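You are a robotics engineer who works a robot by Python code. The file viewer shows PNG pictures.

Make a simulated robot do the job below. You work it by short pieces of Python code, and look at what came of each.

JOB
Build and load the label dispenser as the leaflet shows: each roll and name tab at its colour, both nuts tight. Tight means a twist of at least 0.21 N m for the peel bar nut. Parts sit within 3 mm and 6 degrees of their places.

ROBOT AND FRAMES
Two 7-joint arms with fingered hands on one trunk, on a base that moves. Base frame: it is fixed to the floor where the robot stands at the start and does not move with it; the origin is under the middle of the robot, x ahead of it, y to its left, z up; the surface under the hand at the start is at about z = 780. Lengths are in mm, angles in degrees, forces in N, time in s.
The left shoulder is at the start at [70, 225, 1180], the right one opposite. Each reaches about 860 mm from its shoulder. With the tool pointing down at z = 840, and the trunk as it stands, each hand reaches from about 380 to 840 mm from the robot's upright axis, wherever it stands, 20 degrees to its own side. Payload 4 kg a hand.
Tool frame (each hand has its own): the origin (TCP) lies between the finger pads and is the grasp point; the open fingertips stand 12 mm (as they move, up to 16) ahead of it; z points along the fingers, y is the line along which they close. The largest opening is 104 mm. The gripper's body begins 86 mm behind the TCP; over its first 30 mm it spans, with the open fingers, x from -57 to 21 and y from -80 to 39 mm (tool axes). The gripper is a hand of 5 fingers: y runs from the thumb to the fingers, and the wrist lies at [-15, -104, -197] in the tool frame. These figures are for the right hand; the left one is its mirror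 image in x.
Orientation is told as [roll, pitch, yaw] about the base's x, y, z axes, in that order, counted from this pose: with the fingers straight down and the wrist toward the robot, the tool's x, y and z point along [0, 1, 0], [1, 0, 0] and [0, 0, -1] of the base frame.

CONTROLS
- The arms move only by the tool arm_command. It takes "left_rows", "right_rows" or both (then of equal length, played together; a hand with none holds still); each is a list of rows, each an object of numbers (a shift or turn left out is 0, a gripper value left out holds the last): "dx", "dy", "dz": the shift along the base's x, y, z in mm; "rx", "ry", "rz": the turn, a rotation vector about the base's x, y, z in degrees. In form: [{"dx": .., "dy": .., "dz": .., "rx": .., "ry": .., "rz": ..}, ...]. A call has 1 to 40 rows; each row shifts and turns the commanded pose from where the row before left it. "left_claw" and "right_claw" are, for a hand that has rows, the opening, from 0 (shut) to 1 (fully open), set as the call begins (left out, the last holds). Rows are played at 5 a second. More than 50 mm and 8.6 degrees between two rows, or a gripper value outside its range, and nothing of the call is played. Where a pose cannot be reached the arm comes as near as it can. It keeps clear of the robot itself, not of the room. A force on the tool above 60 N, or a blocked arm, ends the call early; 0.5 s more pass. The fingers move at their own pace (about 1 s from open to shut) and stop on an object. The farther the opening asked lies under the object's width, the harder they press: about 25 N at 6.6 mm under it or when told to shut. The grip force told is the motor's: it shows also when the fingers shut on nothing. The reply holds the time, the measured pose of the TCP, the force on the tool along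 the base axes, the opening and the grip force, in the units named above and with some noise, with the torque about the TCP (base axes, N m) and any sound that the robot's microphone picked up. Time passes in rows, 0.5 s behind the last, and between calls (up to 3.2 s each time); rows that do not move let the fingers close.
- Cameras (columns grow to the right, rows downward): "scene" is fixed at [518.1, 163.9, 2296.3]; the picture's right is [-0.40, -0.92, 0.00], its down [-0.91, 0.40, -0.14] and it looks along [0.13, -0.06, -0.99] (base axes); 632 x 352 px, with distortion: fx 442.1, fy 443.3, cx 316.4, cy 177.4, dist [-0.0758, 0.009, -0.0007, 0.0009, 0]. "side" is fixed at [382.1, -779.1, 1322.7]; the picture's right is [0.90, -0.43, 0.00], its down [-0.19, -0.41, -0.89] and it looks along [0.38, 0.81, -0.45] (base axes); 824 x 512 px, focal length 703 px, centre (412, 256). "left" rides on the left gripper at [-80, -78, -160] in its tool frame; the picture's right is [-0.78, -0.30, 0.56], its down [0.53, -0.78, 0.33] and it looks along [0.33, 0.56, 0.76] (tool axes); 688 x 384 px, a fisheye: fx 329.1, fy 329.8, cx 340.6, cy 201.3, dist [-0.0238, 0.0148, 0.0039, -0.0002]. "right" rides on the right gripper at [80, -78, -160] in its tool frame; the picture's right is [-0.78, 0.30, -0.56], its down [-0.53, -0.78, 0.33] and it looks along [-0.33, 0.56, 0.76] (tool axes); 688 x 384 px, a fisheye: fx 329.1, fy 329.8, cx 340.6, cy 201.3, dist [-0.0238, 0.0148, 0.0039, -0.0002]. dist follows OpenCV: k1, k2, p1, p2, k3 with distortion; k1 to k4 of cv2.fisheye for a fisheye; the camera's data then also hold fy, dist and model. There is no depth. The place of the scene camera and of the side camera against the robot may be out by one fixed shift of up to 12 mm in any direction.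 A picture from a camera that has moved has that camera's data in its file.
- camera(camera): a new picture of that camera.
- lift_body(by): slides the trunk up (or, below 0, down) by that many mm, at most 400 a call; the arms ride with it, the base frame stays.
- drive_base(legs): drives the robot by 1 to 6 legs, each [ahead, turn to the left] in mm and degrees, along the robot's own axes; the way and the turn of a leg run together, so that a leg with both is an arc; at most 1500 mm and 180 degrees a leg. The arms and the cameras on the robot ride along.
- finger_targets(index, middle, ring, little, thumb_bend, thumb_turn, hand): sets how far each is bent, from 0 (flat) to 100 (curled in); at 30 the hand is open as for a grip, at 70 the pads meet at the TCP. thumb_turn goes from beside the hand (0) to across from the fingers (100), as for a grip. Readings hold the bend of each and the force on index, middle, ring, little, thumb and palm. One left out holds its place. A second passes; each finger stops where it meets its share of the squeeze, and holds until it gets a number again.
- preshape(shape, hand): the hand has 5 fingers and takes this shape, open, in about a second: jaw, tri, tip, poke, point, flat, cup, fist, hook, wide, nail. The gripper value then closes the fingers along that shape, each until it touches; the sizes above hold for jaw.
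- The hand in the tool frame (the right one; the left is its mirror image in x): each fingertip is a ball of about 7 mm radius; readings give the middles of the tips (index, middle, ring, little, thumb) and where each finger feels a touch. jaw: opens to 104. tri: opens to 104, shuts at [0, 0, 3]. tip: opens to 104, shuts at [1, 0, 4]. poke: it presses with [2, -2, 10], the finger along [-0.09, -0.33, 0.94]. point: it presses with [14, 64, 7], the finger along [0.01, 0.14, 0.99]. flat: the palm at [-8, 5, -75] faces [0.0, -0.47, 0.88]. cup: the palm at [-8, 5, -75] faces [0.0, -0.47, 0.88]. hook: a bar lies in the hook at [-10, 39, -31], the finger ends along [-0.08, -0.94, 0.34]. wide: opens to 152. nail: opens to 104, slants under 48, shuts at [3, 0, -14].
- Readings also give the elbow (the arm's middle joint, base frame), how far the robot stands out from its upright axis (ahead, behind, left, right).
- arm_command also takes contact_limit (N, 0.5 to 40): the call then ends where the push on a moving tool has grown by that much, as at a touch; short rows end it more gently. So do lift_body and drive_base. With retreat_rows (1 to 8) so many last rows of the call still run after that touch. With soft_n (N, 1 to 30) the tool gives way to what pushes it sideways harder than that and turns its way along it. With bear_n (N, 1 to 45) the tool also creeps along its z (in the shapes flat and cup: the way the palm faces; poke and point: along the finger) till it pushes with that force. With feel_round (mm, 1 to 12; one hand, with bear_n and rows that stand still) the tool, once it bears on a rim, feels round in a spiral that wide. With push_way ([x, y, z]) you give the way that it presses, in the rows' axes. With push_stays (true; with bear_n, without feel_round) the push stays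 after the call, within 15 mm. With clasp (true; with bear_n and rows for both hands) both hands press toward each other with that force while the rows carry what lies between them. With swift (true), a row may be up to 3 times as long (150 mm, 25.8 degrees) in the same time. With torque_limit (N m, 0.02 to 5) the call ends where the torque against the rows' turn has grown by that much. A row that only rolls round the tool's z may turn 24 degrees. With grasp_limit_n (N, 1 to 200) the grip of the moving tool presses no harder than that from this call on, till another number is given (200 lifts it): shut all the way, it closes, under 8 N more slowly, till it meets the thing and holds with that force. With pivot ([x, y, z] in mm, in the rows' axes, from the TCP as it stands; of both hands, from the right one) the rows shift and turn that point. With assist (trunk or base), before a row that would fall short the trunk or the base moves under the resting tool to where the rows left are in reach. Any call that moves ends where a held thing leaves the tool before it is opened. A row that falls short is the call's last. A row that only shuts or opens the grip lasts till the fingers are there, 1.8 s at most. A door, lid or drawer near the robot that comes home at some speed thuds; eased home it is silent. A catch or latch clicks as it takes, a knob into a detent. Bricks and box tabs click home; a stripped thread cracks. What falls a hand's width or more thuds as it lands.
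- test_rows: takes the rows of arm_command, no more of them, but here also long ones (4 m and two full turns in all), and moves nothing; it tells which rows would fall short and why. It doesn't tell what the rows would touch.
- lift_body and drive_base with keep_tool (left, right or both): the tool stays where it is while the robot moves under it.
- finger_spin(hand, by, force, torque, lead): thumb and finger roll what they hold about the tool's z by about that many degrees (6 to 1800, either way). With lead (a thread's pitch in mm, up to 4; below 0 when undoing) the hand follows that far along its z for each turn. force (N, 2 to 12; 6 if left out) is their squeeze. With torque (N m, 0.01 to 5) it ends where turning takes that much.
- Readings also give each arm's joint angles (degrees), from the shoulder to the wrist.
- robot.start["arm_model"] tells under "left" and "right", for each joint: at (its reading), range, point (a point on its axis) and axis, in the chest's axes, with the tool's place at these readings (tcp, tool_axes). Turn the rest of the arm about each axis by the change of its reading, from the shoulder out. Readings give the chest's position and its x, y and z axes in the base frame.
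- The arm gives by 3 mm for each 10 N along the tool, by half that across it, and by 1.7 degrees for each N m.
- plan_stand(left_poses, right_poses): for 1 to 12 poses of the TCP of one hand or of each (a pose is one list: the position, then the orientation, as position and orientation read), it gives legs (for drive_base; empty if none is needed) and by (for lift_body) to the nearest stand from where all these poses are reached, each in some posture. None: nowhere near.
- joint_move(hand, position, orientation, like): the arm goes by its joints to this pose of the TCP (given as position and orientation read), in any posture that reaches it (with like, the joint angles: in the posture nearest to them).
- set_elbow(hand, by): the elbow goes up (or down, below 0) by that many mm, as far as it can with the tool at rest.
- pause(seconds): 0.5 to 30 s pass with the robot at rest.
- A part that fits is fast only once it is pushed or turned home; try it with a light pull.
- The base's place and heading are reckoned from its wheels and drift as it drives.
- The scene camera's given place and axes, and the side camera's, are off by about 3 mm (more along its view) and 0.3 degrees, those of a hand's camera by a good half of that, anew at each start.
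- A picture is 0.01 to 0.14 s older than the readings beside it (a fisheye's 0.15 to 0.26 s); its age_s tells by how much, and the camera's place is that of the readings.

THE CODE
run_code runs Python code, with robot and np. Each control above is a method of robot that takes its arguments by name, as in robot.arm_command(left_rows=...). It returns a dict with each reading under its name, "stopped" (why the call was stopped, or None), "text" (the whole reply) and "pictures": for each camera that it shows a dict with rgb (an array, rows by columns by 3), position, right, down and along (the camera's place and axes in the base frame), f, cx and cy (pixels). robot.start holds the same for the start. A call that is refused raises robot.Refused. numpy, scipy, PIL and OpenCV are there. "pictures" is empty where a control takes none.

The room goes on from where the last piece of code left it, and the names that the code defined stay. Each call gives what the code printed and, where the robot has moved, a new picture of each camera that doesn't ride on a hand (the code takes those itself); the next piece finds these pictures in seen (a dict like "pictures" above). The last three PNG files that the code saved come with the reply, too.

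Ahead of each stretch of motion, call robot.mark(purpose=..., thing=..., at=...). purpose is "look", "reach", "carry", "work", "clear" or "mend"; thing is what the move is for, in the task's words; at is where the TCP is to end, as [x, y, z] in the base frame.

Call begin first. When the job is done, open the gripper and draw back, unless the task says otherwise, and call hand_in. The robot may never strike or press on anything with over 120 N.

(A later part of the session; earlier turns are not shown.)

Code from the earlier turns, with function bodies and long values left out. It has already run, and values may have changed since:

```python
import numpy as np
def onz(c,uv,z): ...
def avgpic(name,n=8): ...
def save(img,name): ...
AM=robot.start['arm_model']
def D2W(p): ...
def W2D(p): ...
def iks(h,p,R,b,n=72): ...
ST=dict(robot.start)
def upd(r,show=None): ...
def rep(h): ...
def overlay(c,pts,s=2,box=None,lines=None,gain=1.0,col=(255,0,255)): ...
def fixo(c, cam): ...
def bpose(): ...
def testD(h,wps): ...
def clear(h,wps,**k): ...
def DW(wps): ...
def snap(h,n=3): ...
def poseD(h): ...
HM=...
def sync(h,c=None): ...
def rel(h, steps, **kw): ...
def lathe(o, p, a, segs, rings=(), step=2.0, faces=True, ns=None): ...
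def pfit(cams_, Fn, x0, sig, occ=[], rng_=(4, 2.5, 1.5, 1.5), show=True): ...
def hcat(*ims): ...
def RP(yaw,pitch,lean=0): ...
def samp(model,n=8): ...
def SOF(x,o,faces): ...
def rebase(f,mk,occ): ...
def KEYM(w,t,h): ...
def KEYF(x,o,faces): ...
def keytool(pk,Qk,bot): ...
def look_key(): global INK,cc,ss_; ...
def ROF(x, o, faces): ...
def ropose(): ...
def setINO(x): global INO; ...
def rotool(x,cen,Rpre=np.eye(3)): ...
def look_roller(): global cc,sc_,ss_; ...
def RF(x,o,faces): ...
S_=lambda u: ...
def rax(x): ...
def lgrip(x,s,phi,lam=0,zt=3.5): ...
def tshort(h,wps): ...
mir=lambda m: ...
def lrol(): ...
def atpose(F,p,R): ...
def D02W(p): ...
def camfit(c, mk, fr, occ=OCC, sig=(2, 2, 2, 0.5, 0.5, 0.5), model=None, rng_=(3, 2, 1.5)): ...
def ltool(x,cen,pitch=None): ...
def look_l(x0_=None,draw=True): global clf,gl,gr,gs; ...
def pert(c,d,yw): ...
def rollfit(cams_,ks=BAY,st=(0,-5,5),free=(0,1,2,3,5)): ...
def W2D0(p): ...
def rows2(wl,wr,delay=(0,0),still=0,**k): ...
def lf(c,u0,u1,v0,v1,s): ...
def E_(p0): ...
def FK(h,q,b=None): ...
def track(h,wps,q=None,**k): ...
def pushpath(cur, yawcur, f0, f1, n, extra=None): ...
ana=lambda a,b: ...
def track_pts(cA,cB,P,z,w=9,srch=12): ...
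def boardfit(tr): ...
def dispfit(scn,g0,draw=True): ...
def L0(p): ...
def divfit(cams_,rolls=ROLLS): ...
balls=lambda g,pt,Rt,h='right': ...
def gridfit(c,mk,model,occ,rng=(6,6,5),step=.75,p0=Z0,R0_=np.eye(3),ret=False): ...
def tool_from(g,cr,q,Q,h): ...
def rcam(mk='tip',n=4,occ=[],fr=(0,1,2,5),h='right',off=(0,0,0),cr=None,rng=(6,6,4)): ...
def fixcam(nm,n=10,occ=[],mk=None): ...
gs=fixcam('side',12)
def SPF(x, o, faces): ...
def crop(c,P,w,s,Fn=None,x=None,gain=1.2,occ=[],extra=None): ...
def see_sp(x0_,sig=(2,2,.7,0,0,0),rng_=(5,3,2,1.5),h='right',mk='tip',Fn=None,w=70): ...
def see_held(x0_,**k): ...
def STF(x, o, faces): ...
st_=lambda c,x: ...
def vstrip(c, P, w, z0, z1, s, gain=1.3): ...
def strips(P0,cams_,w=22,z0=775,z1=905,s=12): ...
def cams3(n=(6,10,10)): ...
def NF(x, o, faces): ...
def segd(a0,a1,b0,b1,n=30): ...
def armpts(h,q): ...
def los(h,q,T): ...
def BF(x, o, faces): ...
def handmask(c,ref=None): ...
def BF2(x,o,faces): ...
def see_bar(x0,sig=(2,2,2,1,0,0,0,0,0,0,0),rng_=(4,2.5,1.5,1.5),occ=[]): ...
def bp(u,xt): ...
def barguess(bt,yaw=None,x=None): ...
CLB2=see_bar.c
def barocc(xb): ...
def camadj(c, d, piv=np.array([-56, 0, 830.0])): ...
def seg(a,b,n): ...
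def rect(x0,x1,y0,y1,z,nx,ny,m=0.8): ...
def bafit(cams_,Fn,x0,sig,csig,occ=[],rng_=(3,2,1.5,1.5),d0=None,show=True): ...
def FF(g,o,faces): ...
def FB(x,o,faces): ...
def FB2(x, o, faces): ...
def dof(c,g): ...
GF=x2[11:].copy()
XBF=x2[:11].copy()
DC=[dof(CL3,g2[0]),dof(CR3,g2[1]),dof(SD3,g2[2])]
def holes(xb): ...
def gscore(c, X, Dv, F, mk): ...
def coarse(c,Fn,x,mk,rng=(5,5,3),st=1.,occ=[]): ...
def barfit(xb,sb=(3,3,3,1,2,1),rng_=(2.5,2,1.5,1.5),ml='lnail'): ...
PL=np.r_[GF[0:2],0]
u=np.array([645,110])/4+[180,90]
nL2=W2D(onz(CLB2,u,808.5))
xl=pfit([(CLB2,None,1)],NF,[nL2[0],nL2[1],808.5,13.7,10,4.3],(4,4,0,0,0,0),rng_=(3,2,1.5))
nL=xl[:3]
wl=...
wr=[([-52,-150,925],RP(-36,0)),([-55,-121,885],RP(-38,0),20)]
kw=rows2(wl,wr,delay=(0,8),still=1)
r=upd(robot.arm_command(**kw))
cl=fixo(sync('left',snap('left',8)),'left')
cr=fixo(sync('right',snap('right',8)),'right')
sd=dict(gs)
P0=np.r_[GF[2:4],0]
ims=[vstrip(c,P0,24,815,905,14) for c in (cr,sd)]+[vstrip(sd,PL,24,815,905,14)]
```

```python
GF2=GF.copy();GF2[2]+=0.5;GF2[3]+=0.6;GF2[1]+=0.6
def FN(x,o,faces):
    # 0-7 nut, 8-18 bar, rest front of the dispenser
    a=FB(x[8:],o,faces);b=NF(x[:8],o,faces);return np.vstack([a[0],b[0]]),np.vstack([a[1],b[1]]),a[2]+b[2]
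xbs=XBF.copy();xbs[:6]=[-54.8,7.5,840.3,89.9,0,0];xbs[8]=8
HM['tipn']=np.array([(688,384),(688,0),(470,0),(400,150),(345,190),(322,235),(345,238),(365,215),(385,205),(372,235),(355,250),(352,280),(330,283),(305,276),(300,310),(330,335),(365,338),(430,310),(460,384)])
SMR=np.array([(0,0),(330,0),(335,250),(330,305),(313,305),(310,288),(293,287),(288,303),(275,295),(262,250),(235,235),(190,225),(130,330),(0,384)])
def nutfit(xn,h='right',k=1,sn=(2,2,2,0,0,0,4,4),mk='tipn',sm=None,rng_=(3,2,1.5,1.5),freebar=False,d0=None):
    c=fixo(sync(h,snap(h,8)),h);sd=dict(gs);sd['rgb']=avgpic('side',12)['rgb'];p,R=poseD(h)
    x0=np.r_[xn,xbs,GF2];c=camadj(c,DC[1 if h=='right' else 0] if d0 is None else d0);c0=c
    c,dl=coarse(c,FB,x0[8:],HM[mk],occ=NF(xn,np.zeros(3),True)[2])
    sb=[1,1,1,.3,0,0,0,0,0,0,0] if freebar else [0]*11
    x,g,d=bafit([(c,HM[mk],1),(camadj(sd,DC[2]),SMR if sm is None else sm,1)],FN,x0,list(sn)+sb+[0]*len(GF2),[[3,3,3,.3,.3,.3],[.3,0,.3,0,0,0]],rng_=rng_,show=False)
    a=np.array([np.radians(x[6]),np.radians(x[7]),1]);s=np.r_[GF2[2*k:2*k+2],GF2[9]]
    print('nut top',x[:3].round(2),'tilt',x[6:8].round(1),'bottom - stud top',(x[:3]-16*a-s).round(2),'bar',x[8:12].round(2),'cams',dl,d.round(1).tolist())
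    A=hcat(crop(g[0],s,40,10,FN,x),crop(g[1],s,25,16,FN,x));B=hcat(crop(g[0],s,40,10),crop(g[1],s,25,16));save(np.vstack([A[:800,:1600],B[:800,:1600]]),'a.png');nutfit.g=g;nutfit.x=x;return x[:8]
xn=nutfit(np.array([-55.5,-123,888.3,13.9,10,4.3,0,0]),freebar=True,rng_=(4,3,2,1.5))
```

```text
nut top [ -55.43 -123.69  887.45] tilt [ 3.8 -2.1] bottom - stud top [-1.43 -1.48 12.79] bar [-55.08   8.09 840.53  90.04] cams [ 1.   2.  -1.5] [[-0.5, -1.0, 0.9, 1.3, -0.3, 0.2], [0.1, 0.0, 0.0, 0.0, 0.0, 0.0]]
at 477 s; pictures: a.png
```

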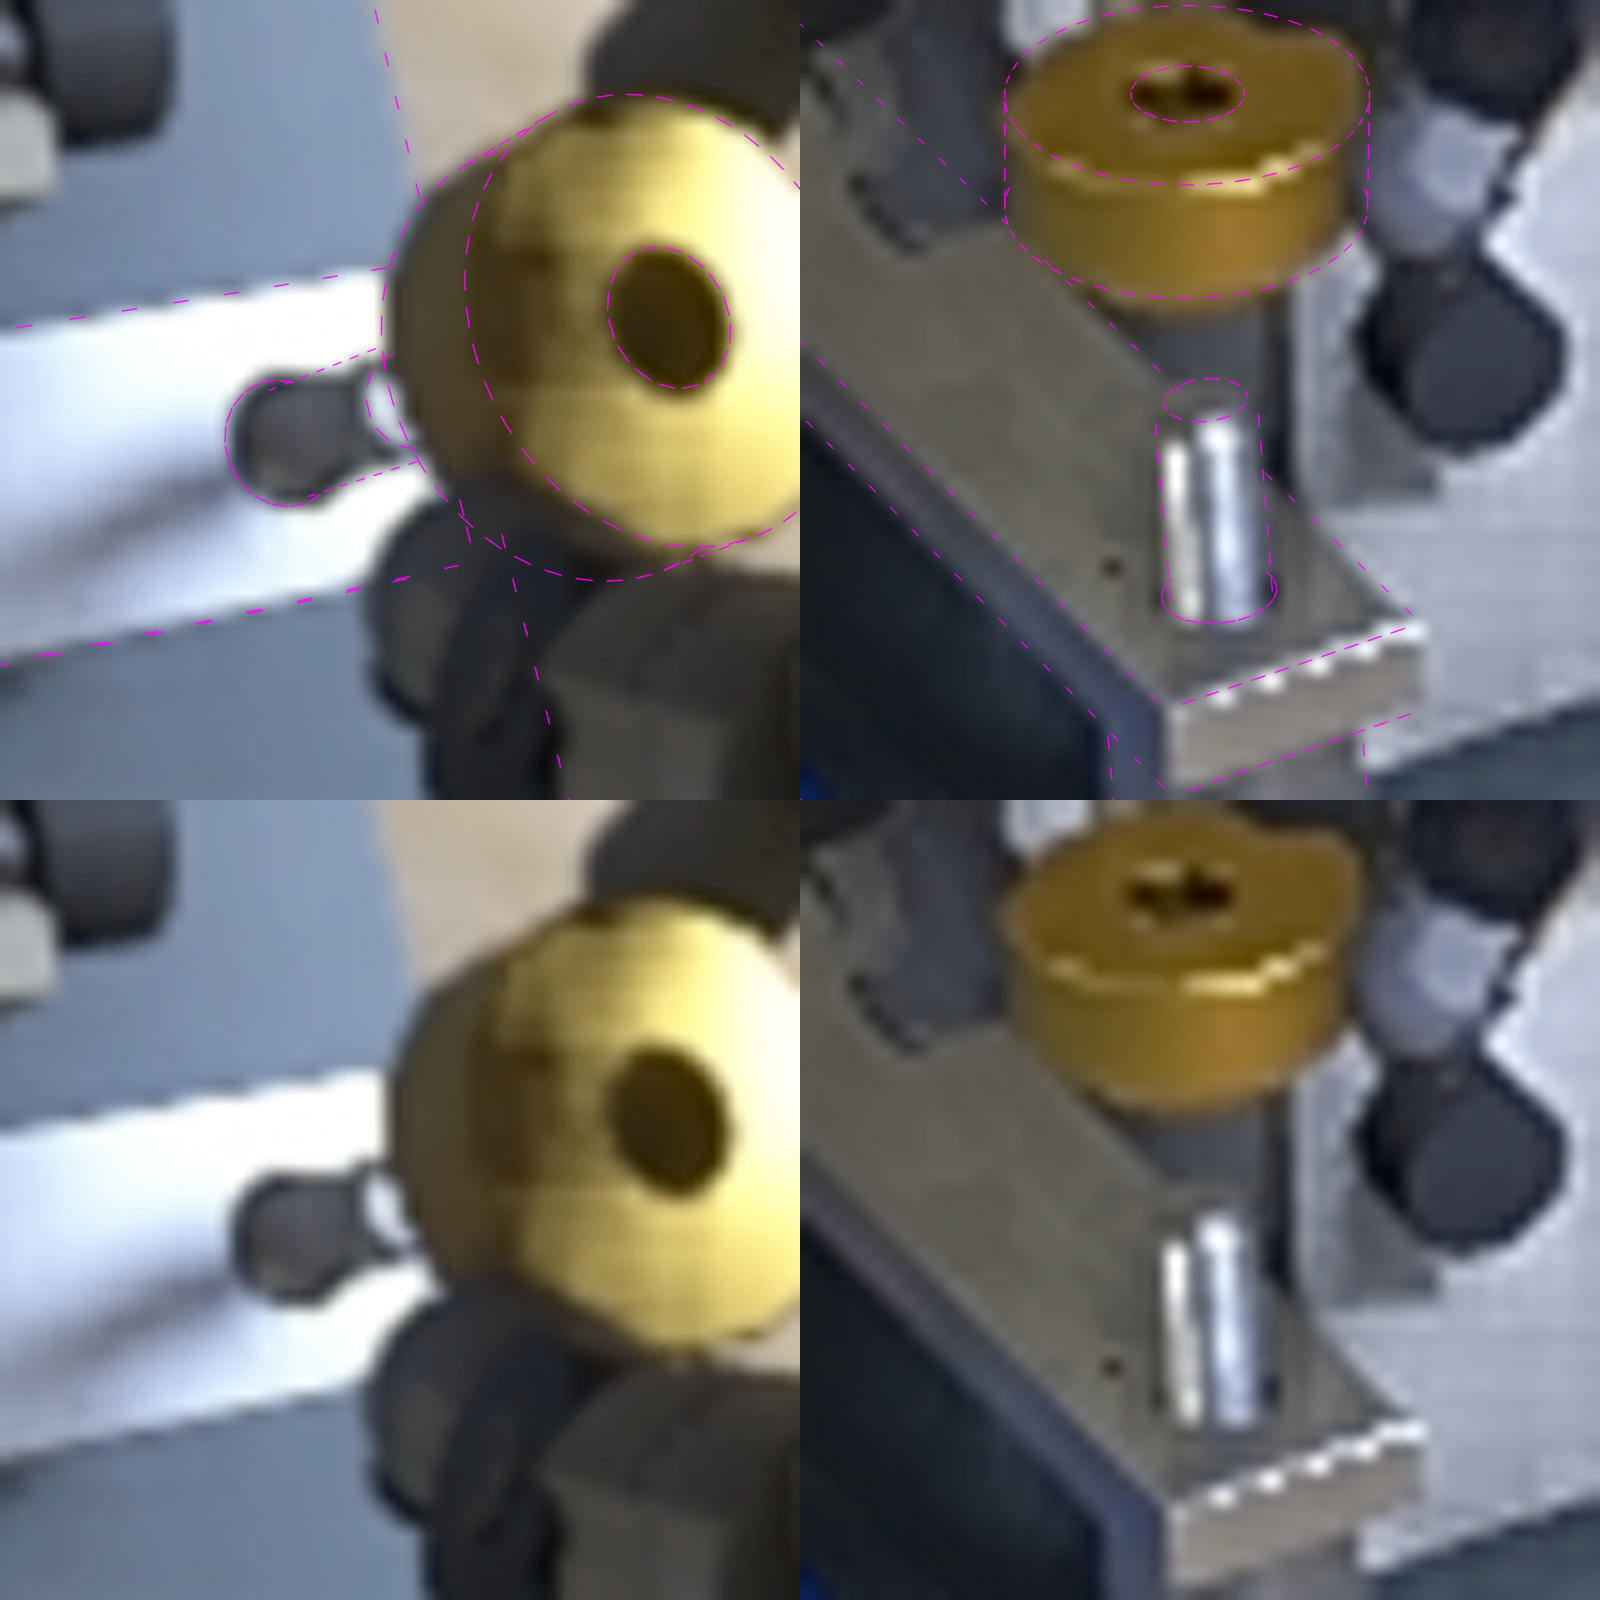

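```python
xbs=nutfit.x[8:19].copy();D0R=dof(sync('right',dict(cr)) if False else cr,nutfit.g[0])
r=rel('right',[(0.3,1.2,-4),(0.15,0.6,-4),(0,0,-2),(0,0,0),(0,0,0)])
def NF(x,o,faces):
    # centre of the top (3), r, height of the disc, bore r, tilt x, tilt y; the sides are left out (the pads cover them)
    a=np.array([np.radians(x[6]),np.radians(x[7]),1.]) if len(x)>6 else np.array([0,0,1.])
    X,Dv,F=lathe(o,x[:3],a,[(-x[4],0,x[3],x[3],1)],[(0,x[3],40),(-x[4],x[3],40),(0,x[5],24)],faces=faces);return X,Dv,F
xn[:3]+=[.45,1.8,-10];xn[6:8]=0;xn[3]=13.7;xn[5]=4.5
xn=nutfit(xn,sn=(2,2,2,0,0,0,.3,.3),d0=D0R)
ims=[vstrip(c,np.r_[GF2[2:4],0],24,825,895,14) for c in nutfit.g];print([e.round(2) for _,e in ims]);save(hcat(*[i for i,_ in ims]),'b.png')
```

```text
t 478.4 right D [ -50.85 -119.21  875.6 ] ori [  0.1   -0.1  -37.82] F [ 0.01  0.1  -1.  ] M [ 0.03 -0.03  0.01] w 22.2 gf 8.3 ff [6.9, 0.1, 0.1, 0.0, 6.9, 0.0] 
   q [12.9, 25.2, -58.5, 113.1, -13.0, -97.1, 87.6] elb [328.0, -273.7, 1051.2] stopped None
nut top [ -54.65 -122.4   877.38] tilt [ 0.  -2.7] bottom - stud top [ 0.39 -0.01  2.72] bar [-55.08   8.09 840.53  90.04] cams [ 0.  -1.  -1.5] [[-0.2, 0.6, 1.4, 0.2, -0.1, 0.1], [0.0, 0.0, 0.1, 0.0, 0.0, 0.0]]
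[array([-0.99, -0.13,  0.  ]), array([ 0.91, -0.41,  0.  ])]
at 478 s; pictures: scene, side, a.png, b.png
```

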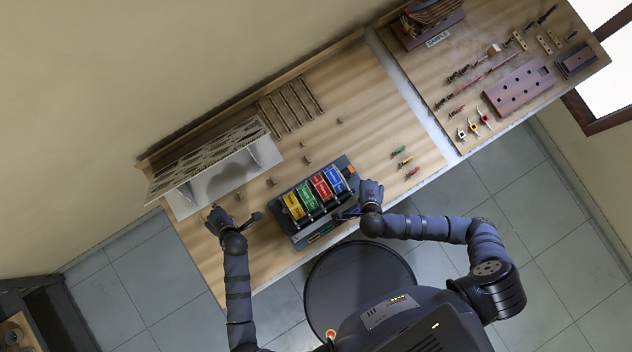

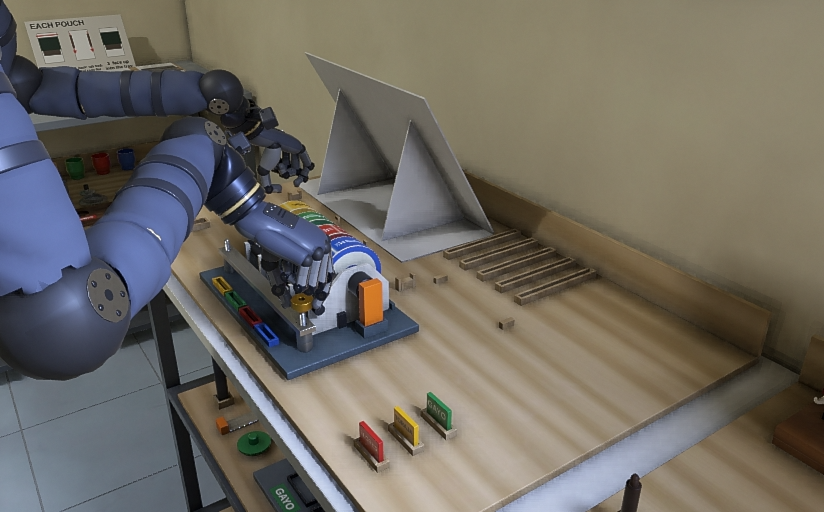

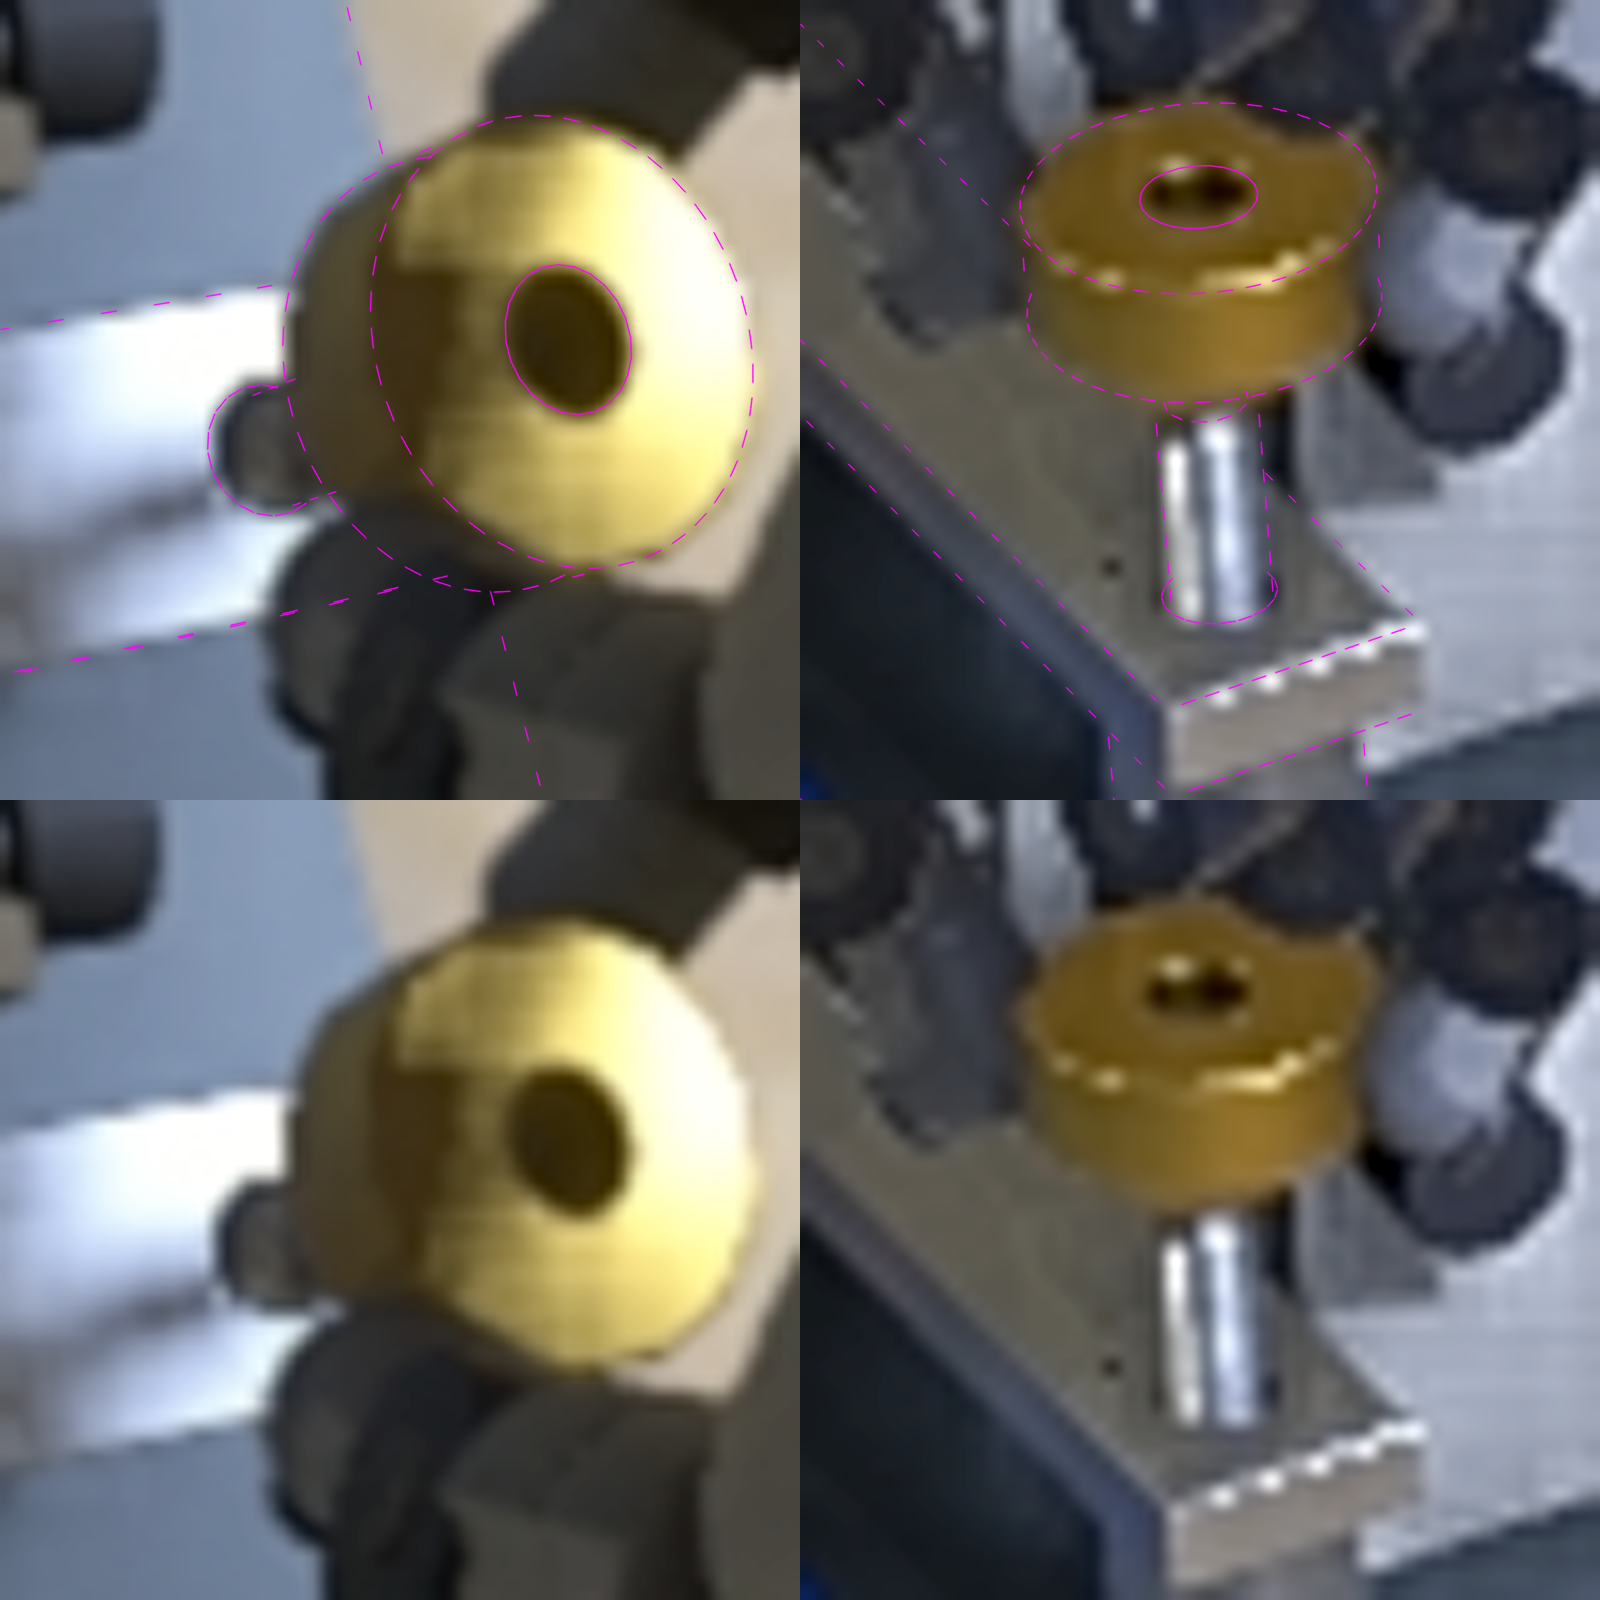

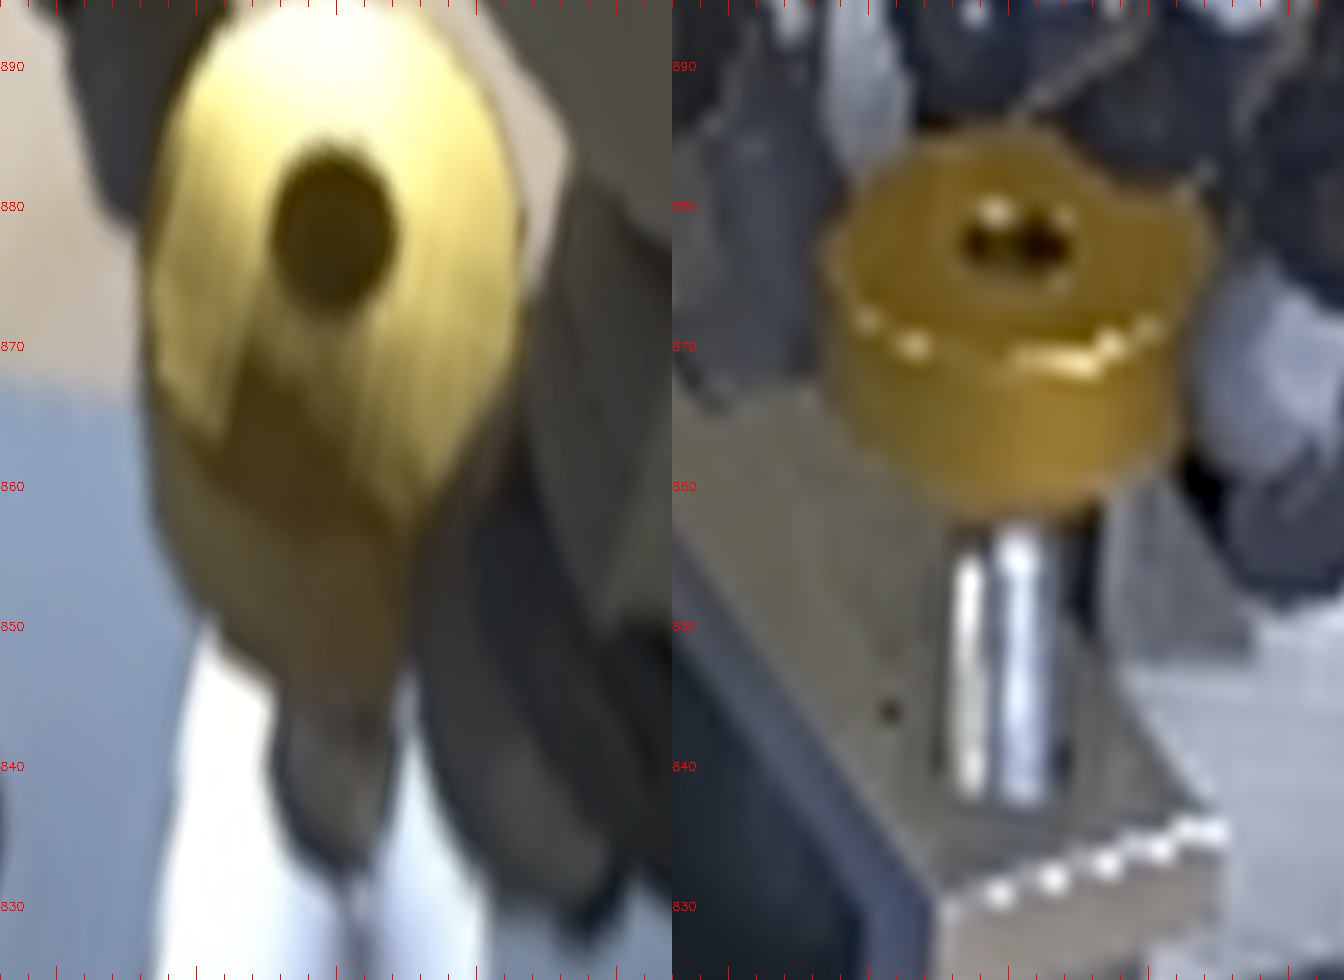

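```python
r=rel('right',[(-0.3,0.6,-1.5),(0,0,-1.5),(0,0,-1.5),(0,0,-1.5),(0,0,-1.5),(0,0,0)],contact_limit=3)
print(r.get('right_touch'),r.get('right_mean force'),[l for l in r['text'].split('\n') if 'sound' in l])
xn[:3]+=[-.3,.6,-4]
xn=nutfit(xn,sn=(2,2,3,0,0,0,.3,.3),d0=D0R,rng_=(4,3,2,1.5))
ims=[vstrip(c,np.r_[GF2[2:4],0],24,825,895,14) for c in nutfit.g];save(hcat(*[i for i,_ in ims]),'b.png')
```

```text
t 479.8 right D [ -52.85 -119.12  869.5 ] ori [  0.3   -0.   -37.92] F [ 1.57 -1.04  0.3 ] M [-0.04 -0.01  0.  ] w 22.1 gf 8.0 ff [8.0, 0.0, 0.0, 0.0, 6.6, 0.1] 
   q [12.5, 24.9, -58.8, 112.0, -13.6, -96.2, 88.1] elb [326.1, -271.0, 1054.2] stopped None
[[0.9, 12.7, 3.8], None, None, None, [0.4, -14.3, 2.8]] None []
nut top [ -55.05 -120.85  871.31] tilt [3.4 1.5] bottom - stud top [-0.94  0.36 -3.35] bar [-55.08   8.09 840.53  90.04] cams [-1. -1.  0.] [[0.2, 0.1, 0.6, 0.2, -0.1, 0.1], [0.0, 0.0, 0.1, 0.0, 0.0, 0.0]]
at 480 s; pictures: scene, side, a.png, b.png
```

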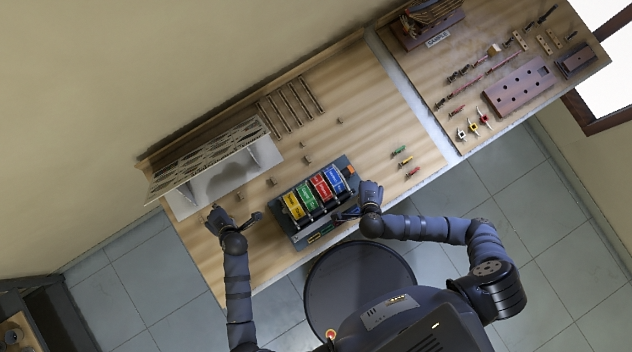

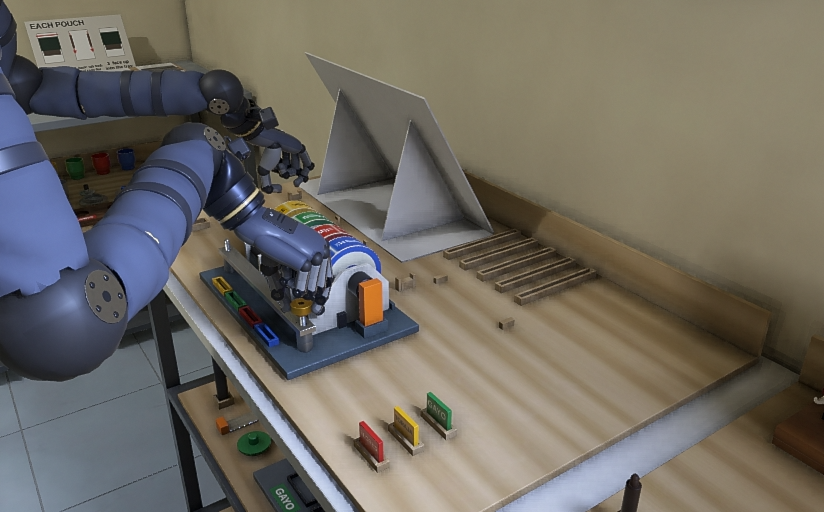

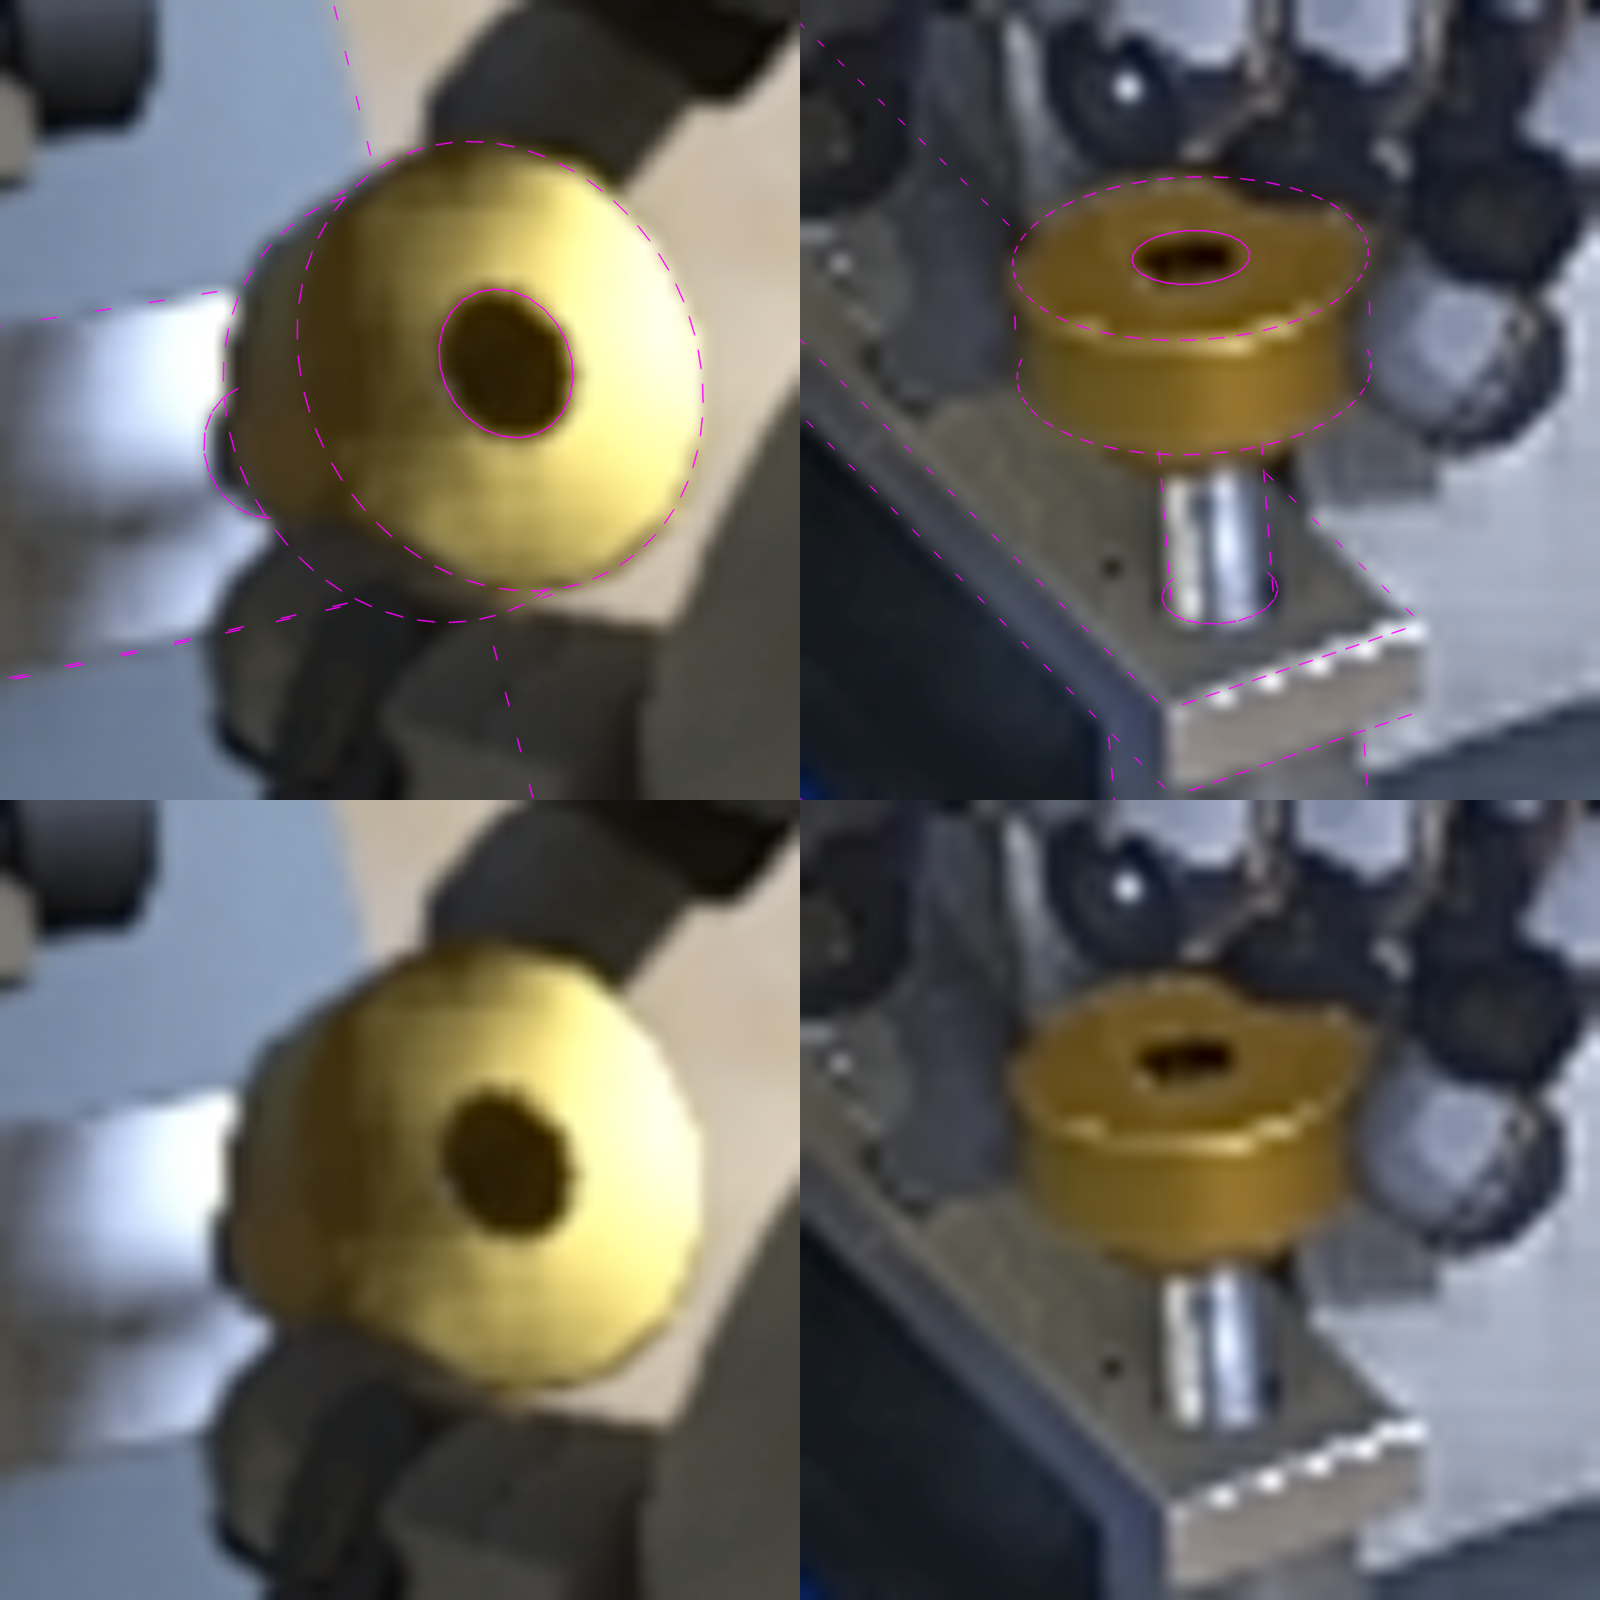

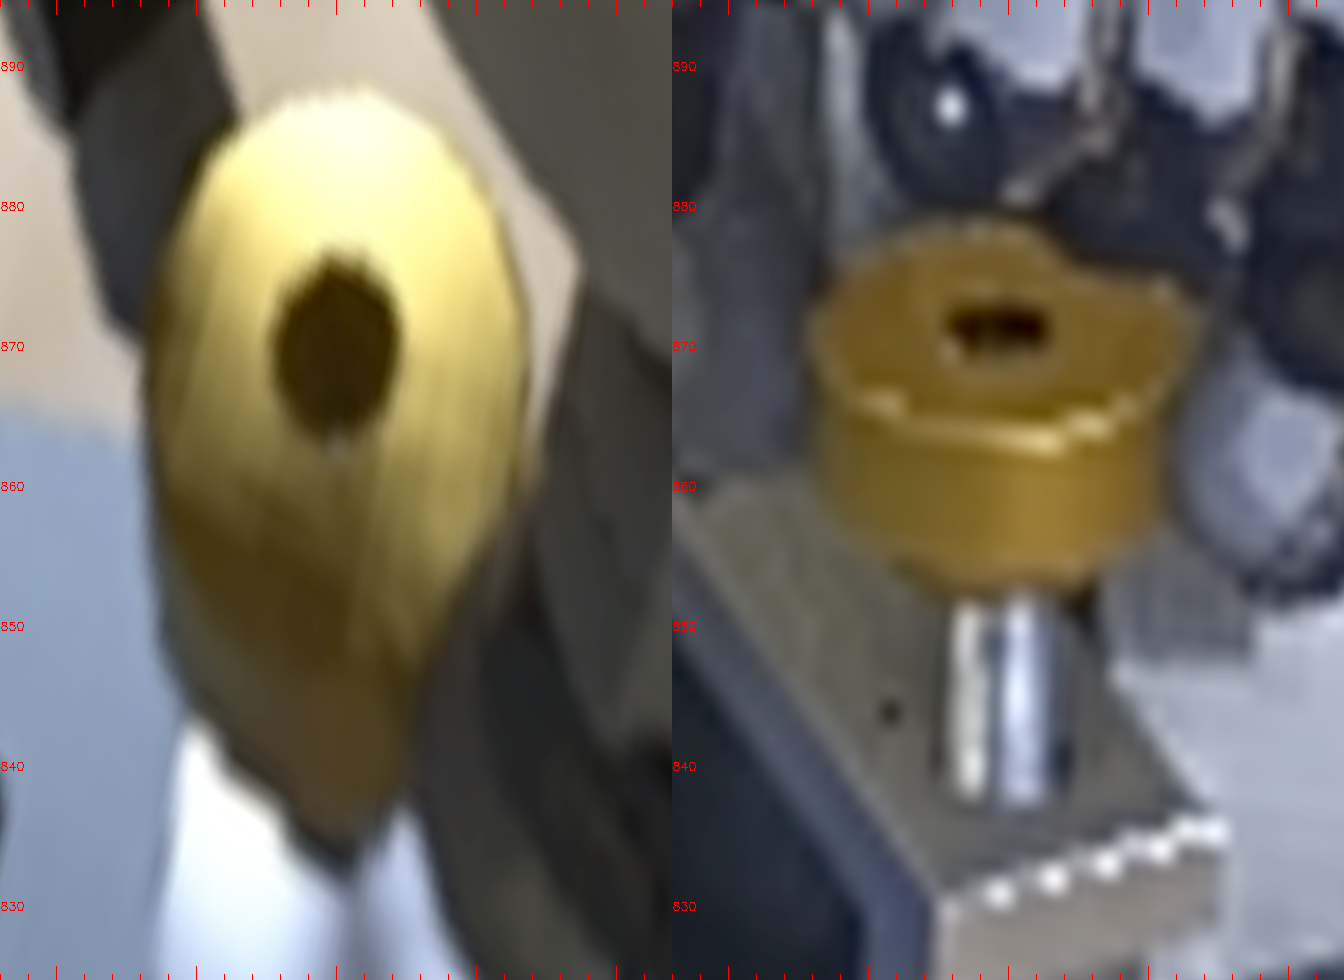

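```python
r=rel('right',[(0.3,-0.5,0)]+[(0,0,0)]*5,bear_n=2)
print(r.get('right_touch'),r.get('right_mean force'),[l for l in r['text'].split('\n') if 'sound' in l]);print(r['text'][-400:])
xn[:3]+=[.2,-.5,-1];xn[6:8]=0
xn=nutfit(xn,sn=(2,2,3,0,0,0,.3,.3),d0=D0R,rng_=(4,3,2,1.5))
```

```text
t 481.3 right D [ -51.77 -119.98  863.6 ] ori [  0.1    0.   -37.92] F [-1.13 -0.84 -0.1 ] M [-0.05 -0.01  0.01] w 22.1 gf 8.2 ff [7.7, 0.0, 0.0, 0.1, 7.2, 0.1] 
   q [12.4, 24.8, -58.9, 111.3, -13.7, -95.5, 88.3] elb [327.4, -272.4, 1051.6] stopped None
[[0.6, 13.1, 3.8], None, None, None, [-1.1, -14.0, 2.9]] [0.15, -0.84, -0.02] []
2.4, 24.8, -58.9, 111.3, -13.7, -95.5, 88.3]
right_elbow: [327.4, -272.4, 1051.6]
right joints allow a turn about the tool's z of: [50.0, -290.0]
trunk travel left (down, up): [-843.0, 97.0]
robot x, y, heading: [173.9, 77.5, 0.8]
stands out: [578.0, 270.0, 465.0, 421.0]
chest position: [176.9, 75.7, 1347.8]
chest axes: [[0.9999, 0.0133, -0.0001], [-0.0133, 0.9999, 0.0002], [0.0001, -0.0002, 1.0]]
nut top [ -54.69 -121.13  867.06] tilt [3.8 0.3] bottom - stud top [-0.69  0.42 -7.6 ] bar [-55.08   8.09 840.53  90.04] cams [ 1.  -1.  -1.5] [[-0.4, 0.4, 1.3, 0.3, -0.2, 0.2], [0.0, 0.0, 0.1, 0.0, 0.0, 0.0]]
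at 481 s; pictures: scene, side, a.png
```

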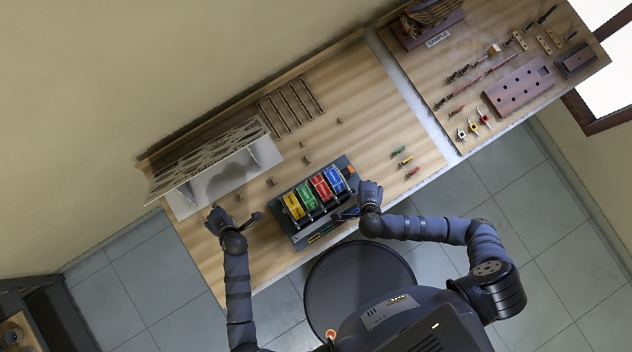

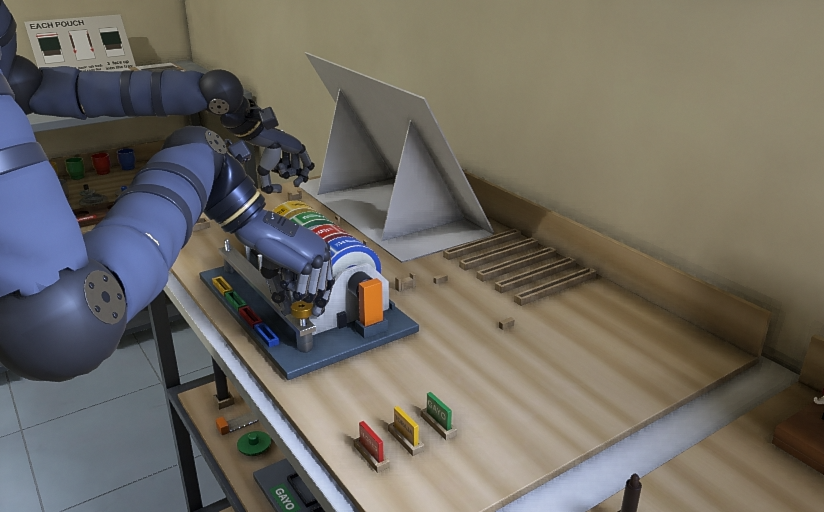

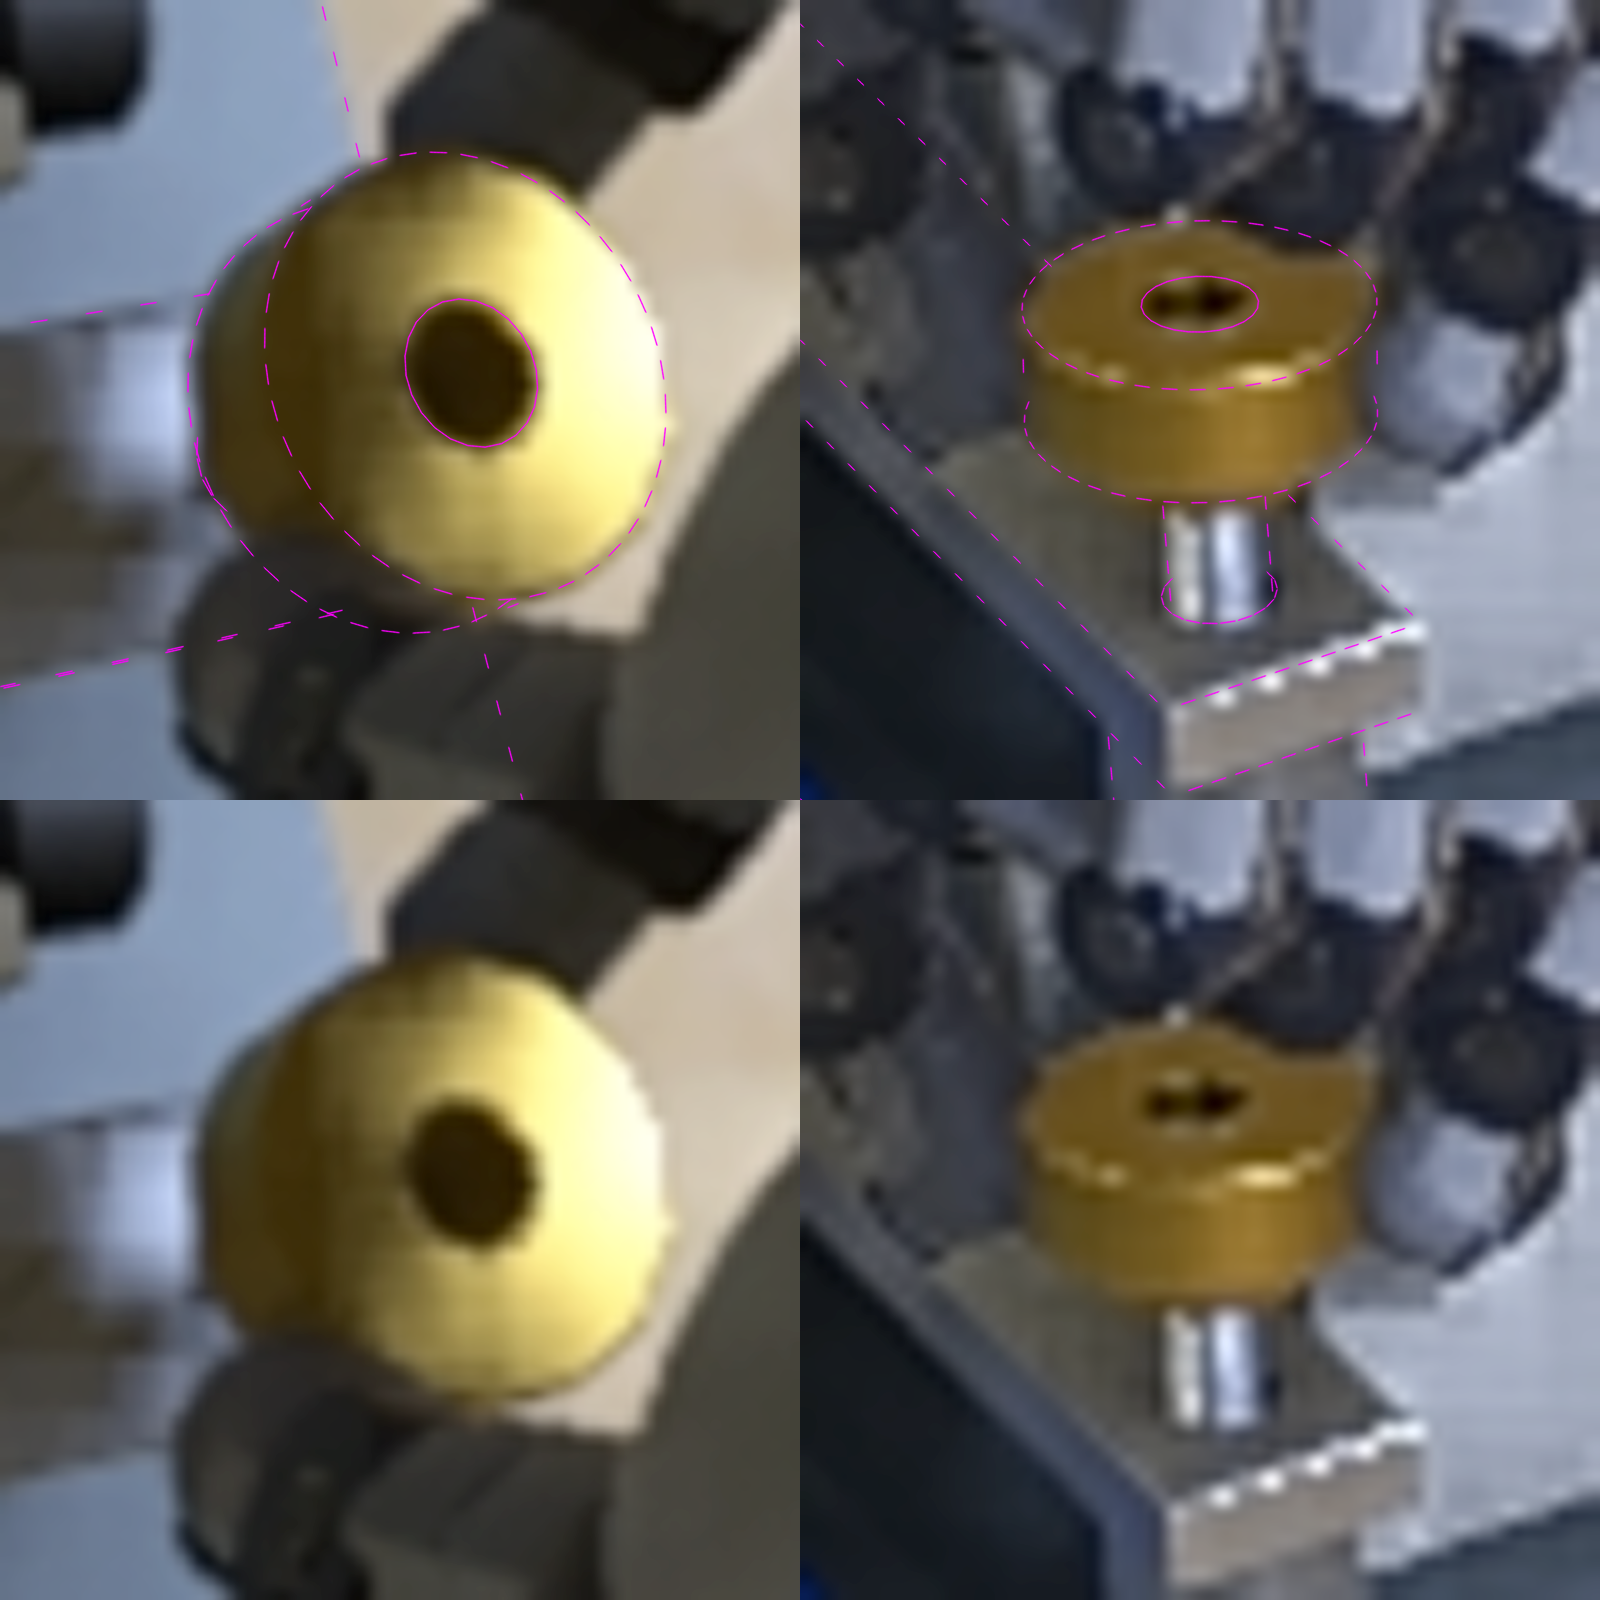

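```python
r=rel('right',[(0,-0.2,0)]+[(0,0,0)]*8,bear_n=2.5)
print(r.get('right_touch'),r.get('right_mean force'),[l for l in r['text'].split('\n') if 'sound' in l])
xn[2]=ST['right_position'][2]+2.7;xn[6:8]=0
xn=nutfit(xn,sn=(2,2,3,0,0,0,.3,.3),d0=D0R,rng_=(4,3,2,1.5))
```

```text
t 483.4 right D [ -52.9  -119.41  857.9 ] ori [  0.2    0.   -37.92] F [-1.21 -1.34  1.6 ] M [-0.01 -0.03  0.01] w 22.0 gf 7.3 ff [7.7, 0.1, 0.0, 0.0, 7.3, 0.1] 
   q [12.0, 24.8, -59.0, 110.0, -14.1, -94.2, 88.8] elb [326.8, -270.9, 1051.0] stopped None
[[1.3, 13.1, 4.1], None, None, None, [-0.6, -14.0, 1.3]] [0.28, -1.01, -0.27] []
nut top [ -54.98 -121.9   859.33] tilt [2.1 0.1] bottom - stud top [ -0.51  -0.3  -15.33] bar [-55.08   8.09 840.53  90.04] cams [ 0.   0.  -1.5] [[0.0, 0.3, 1.2, 0.3, 0.0, 0.1], [0.1, 0.0, 0.0, 0.0, 0.0, 0.0]]
at 483 s; pictures: scene, side, a.png
```

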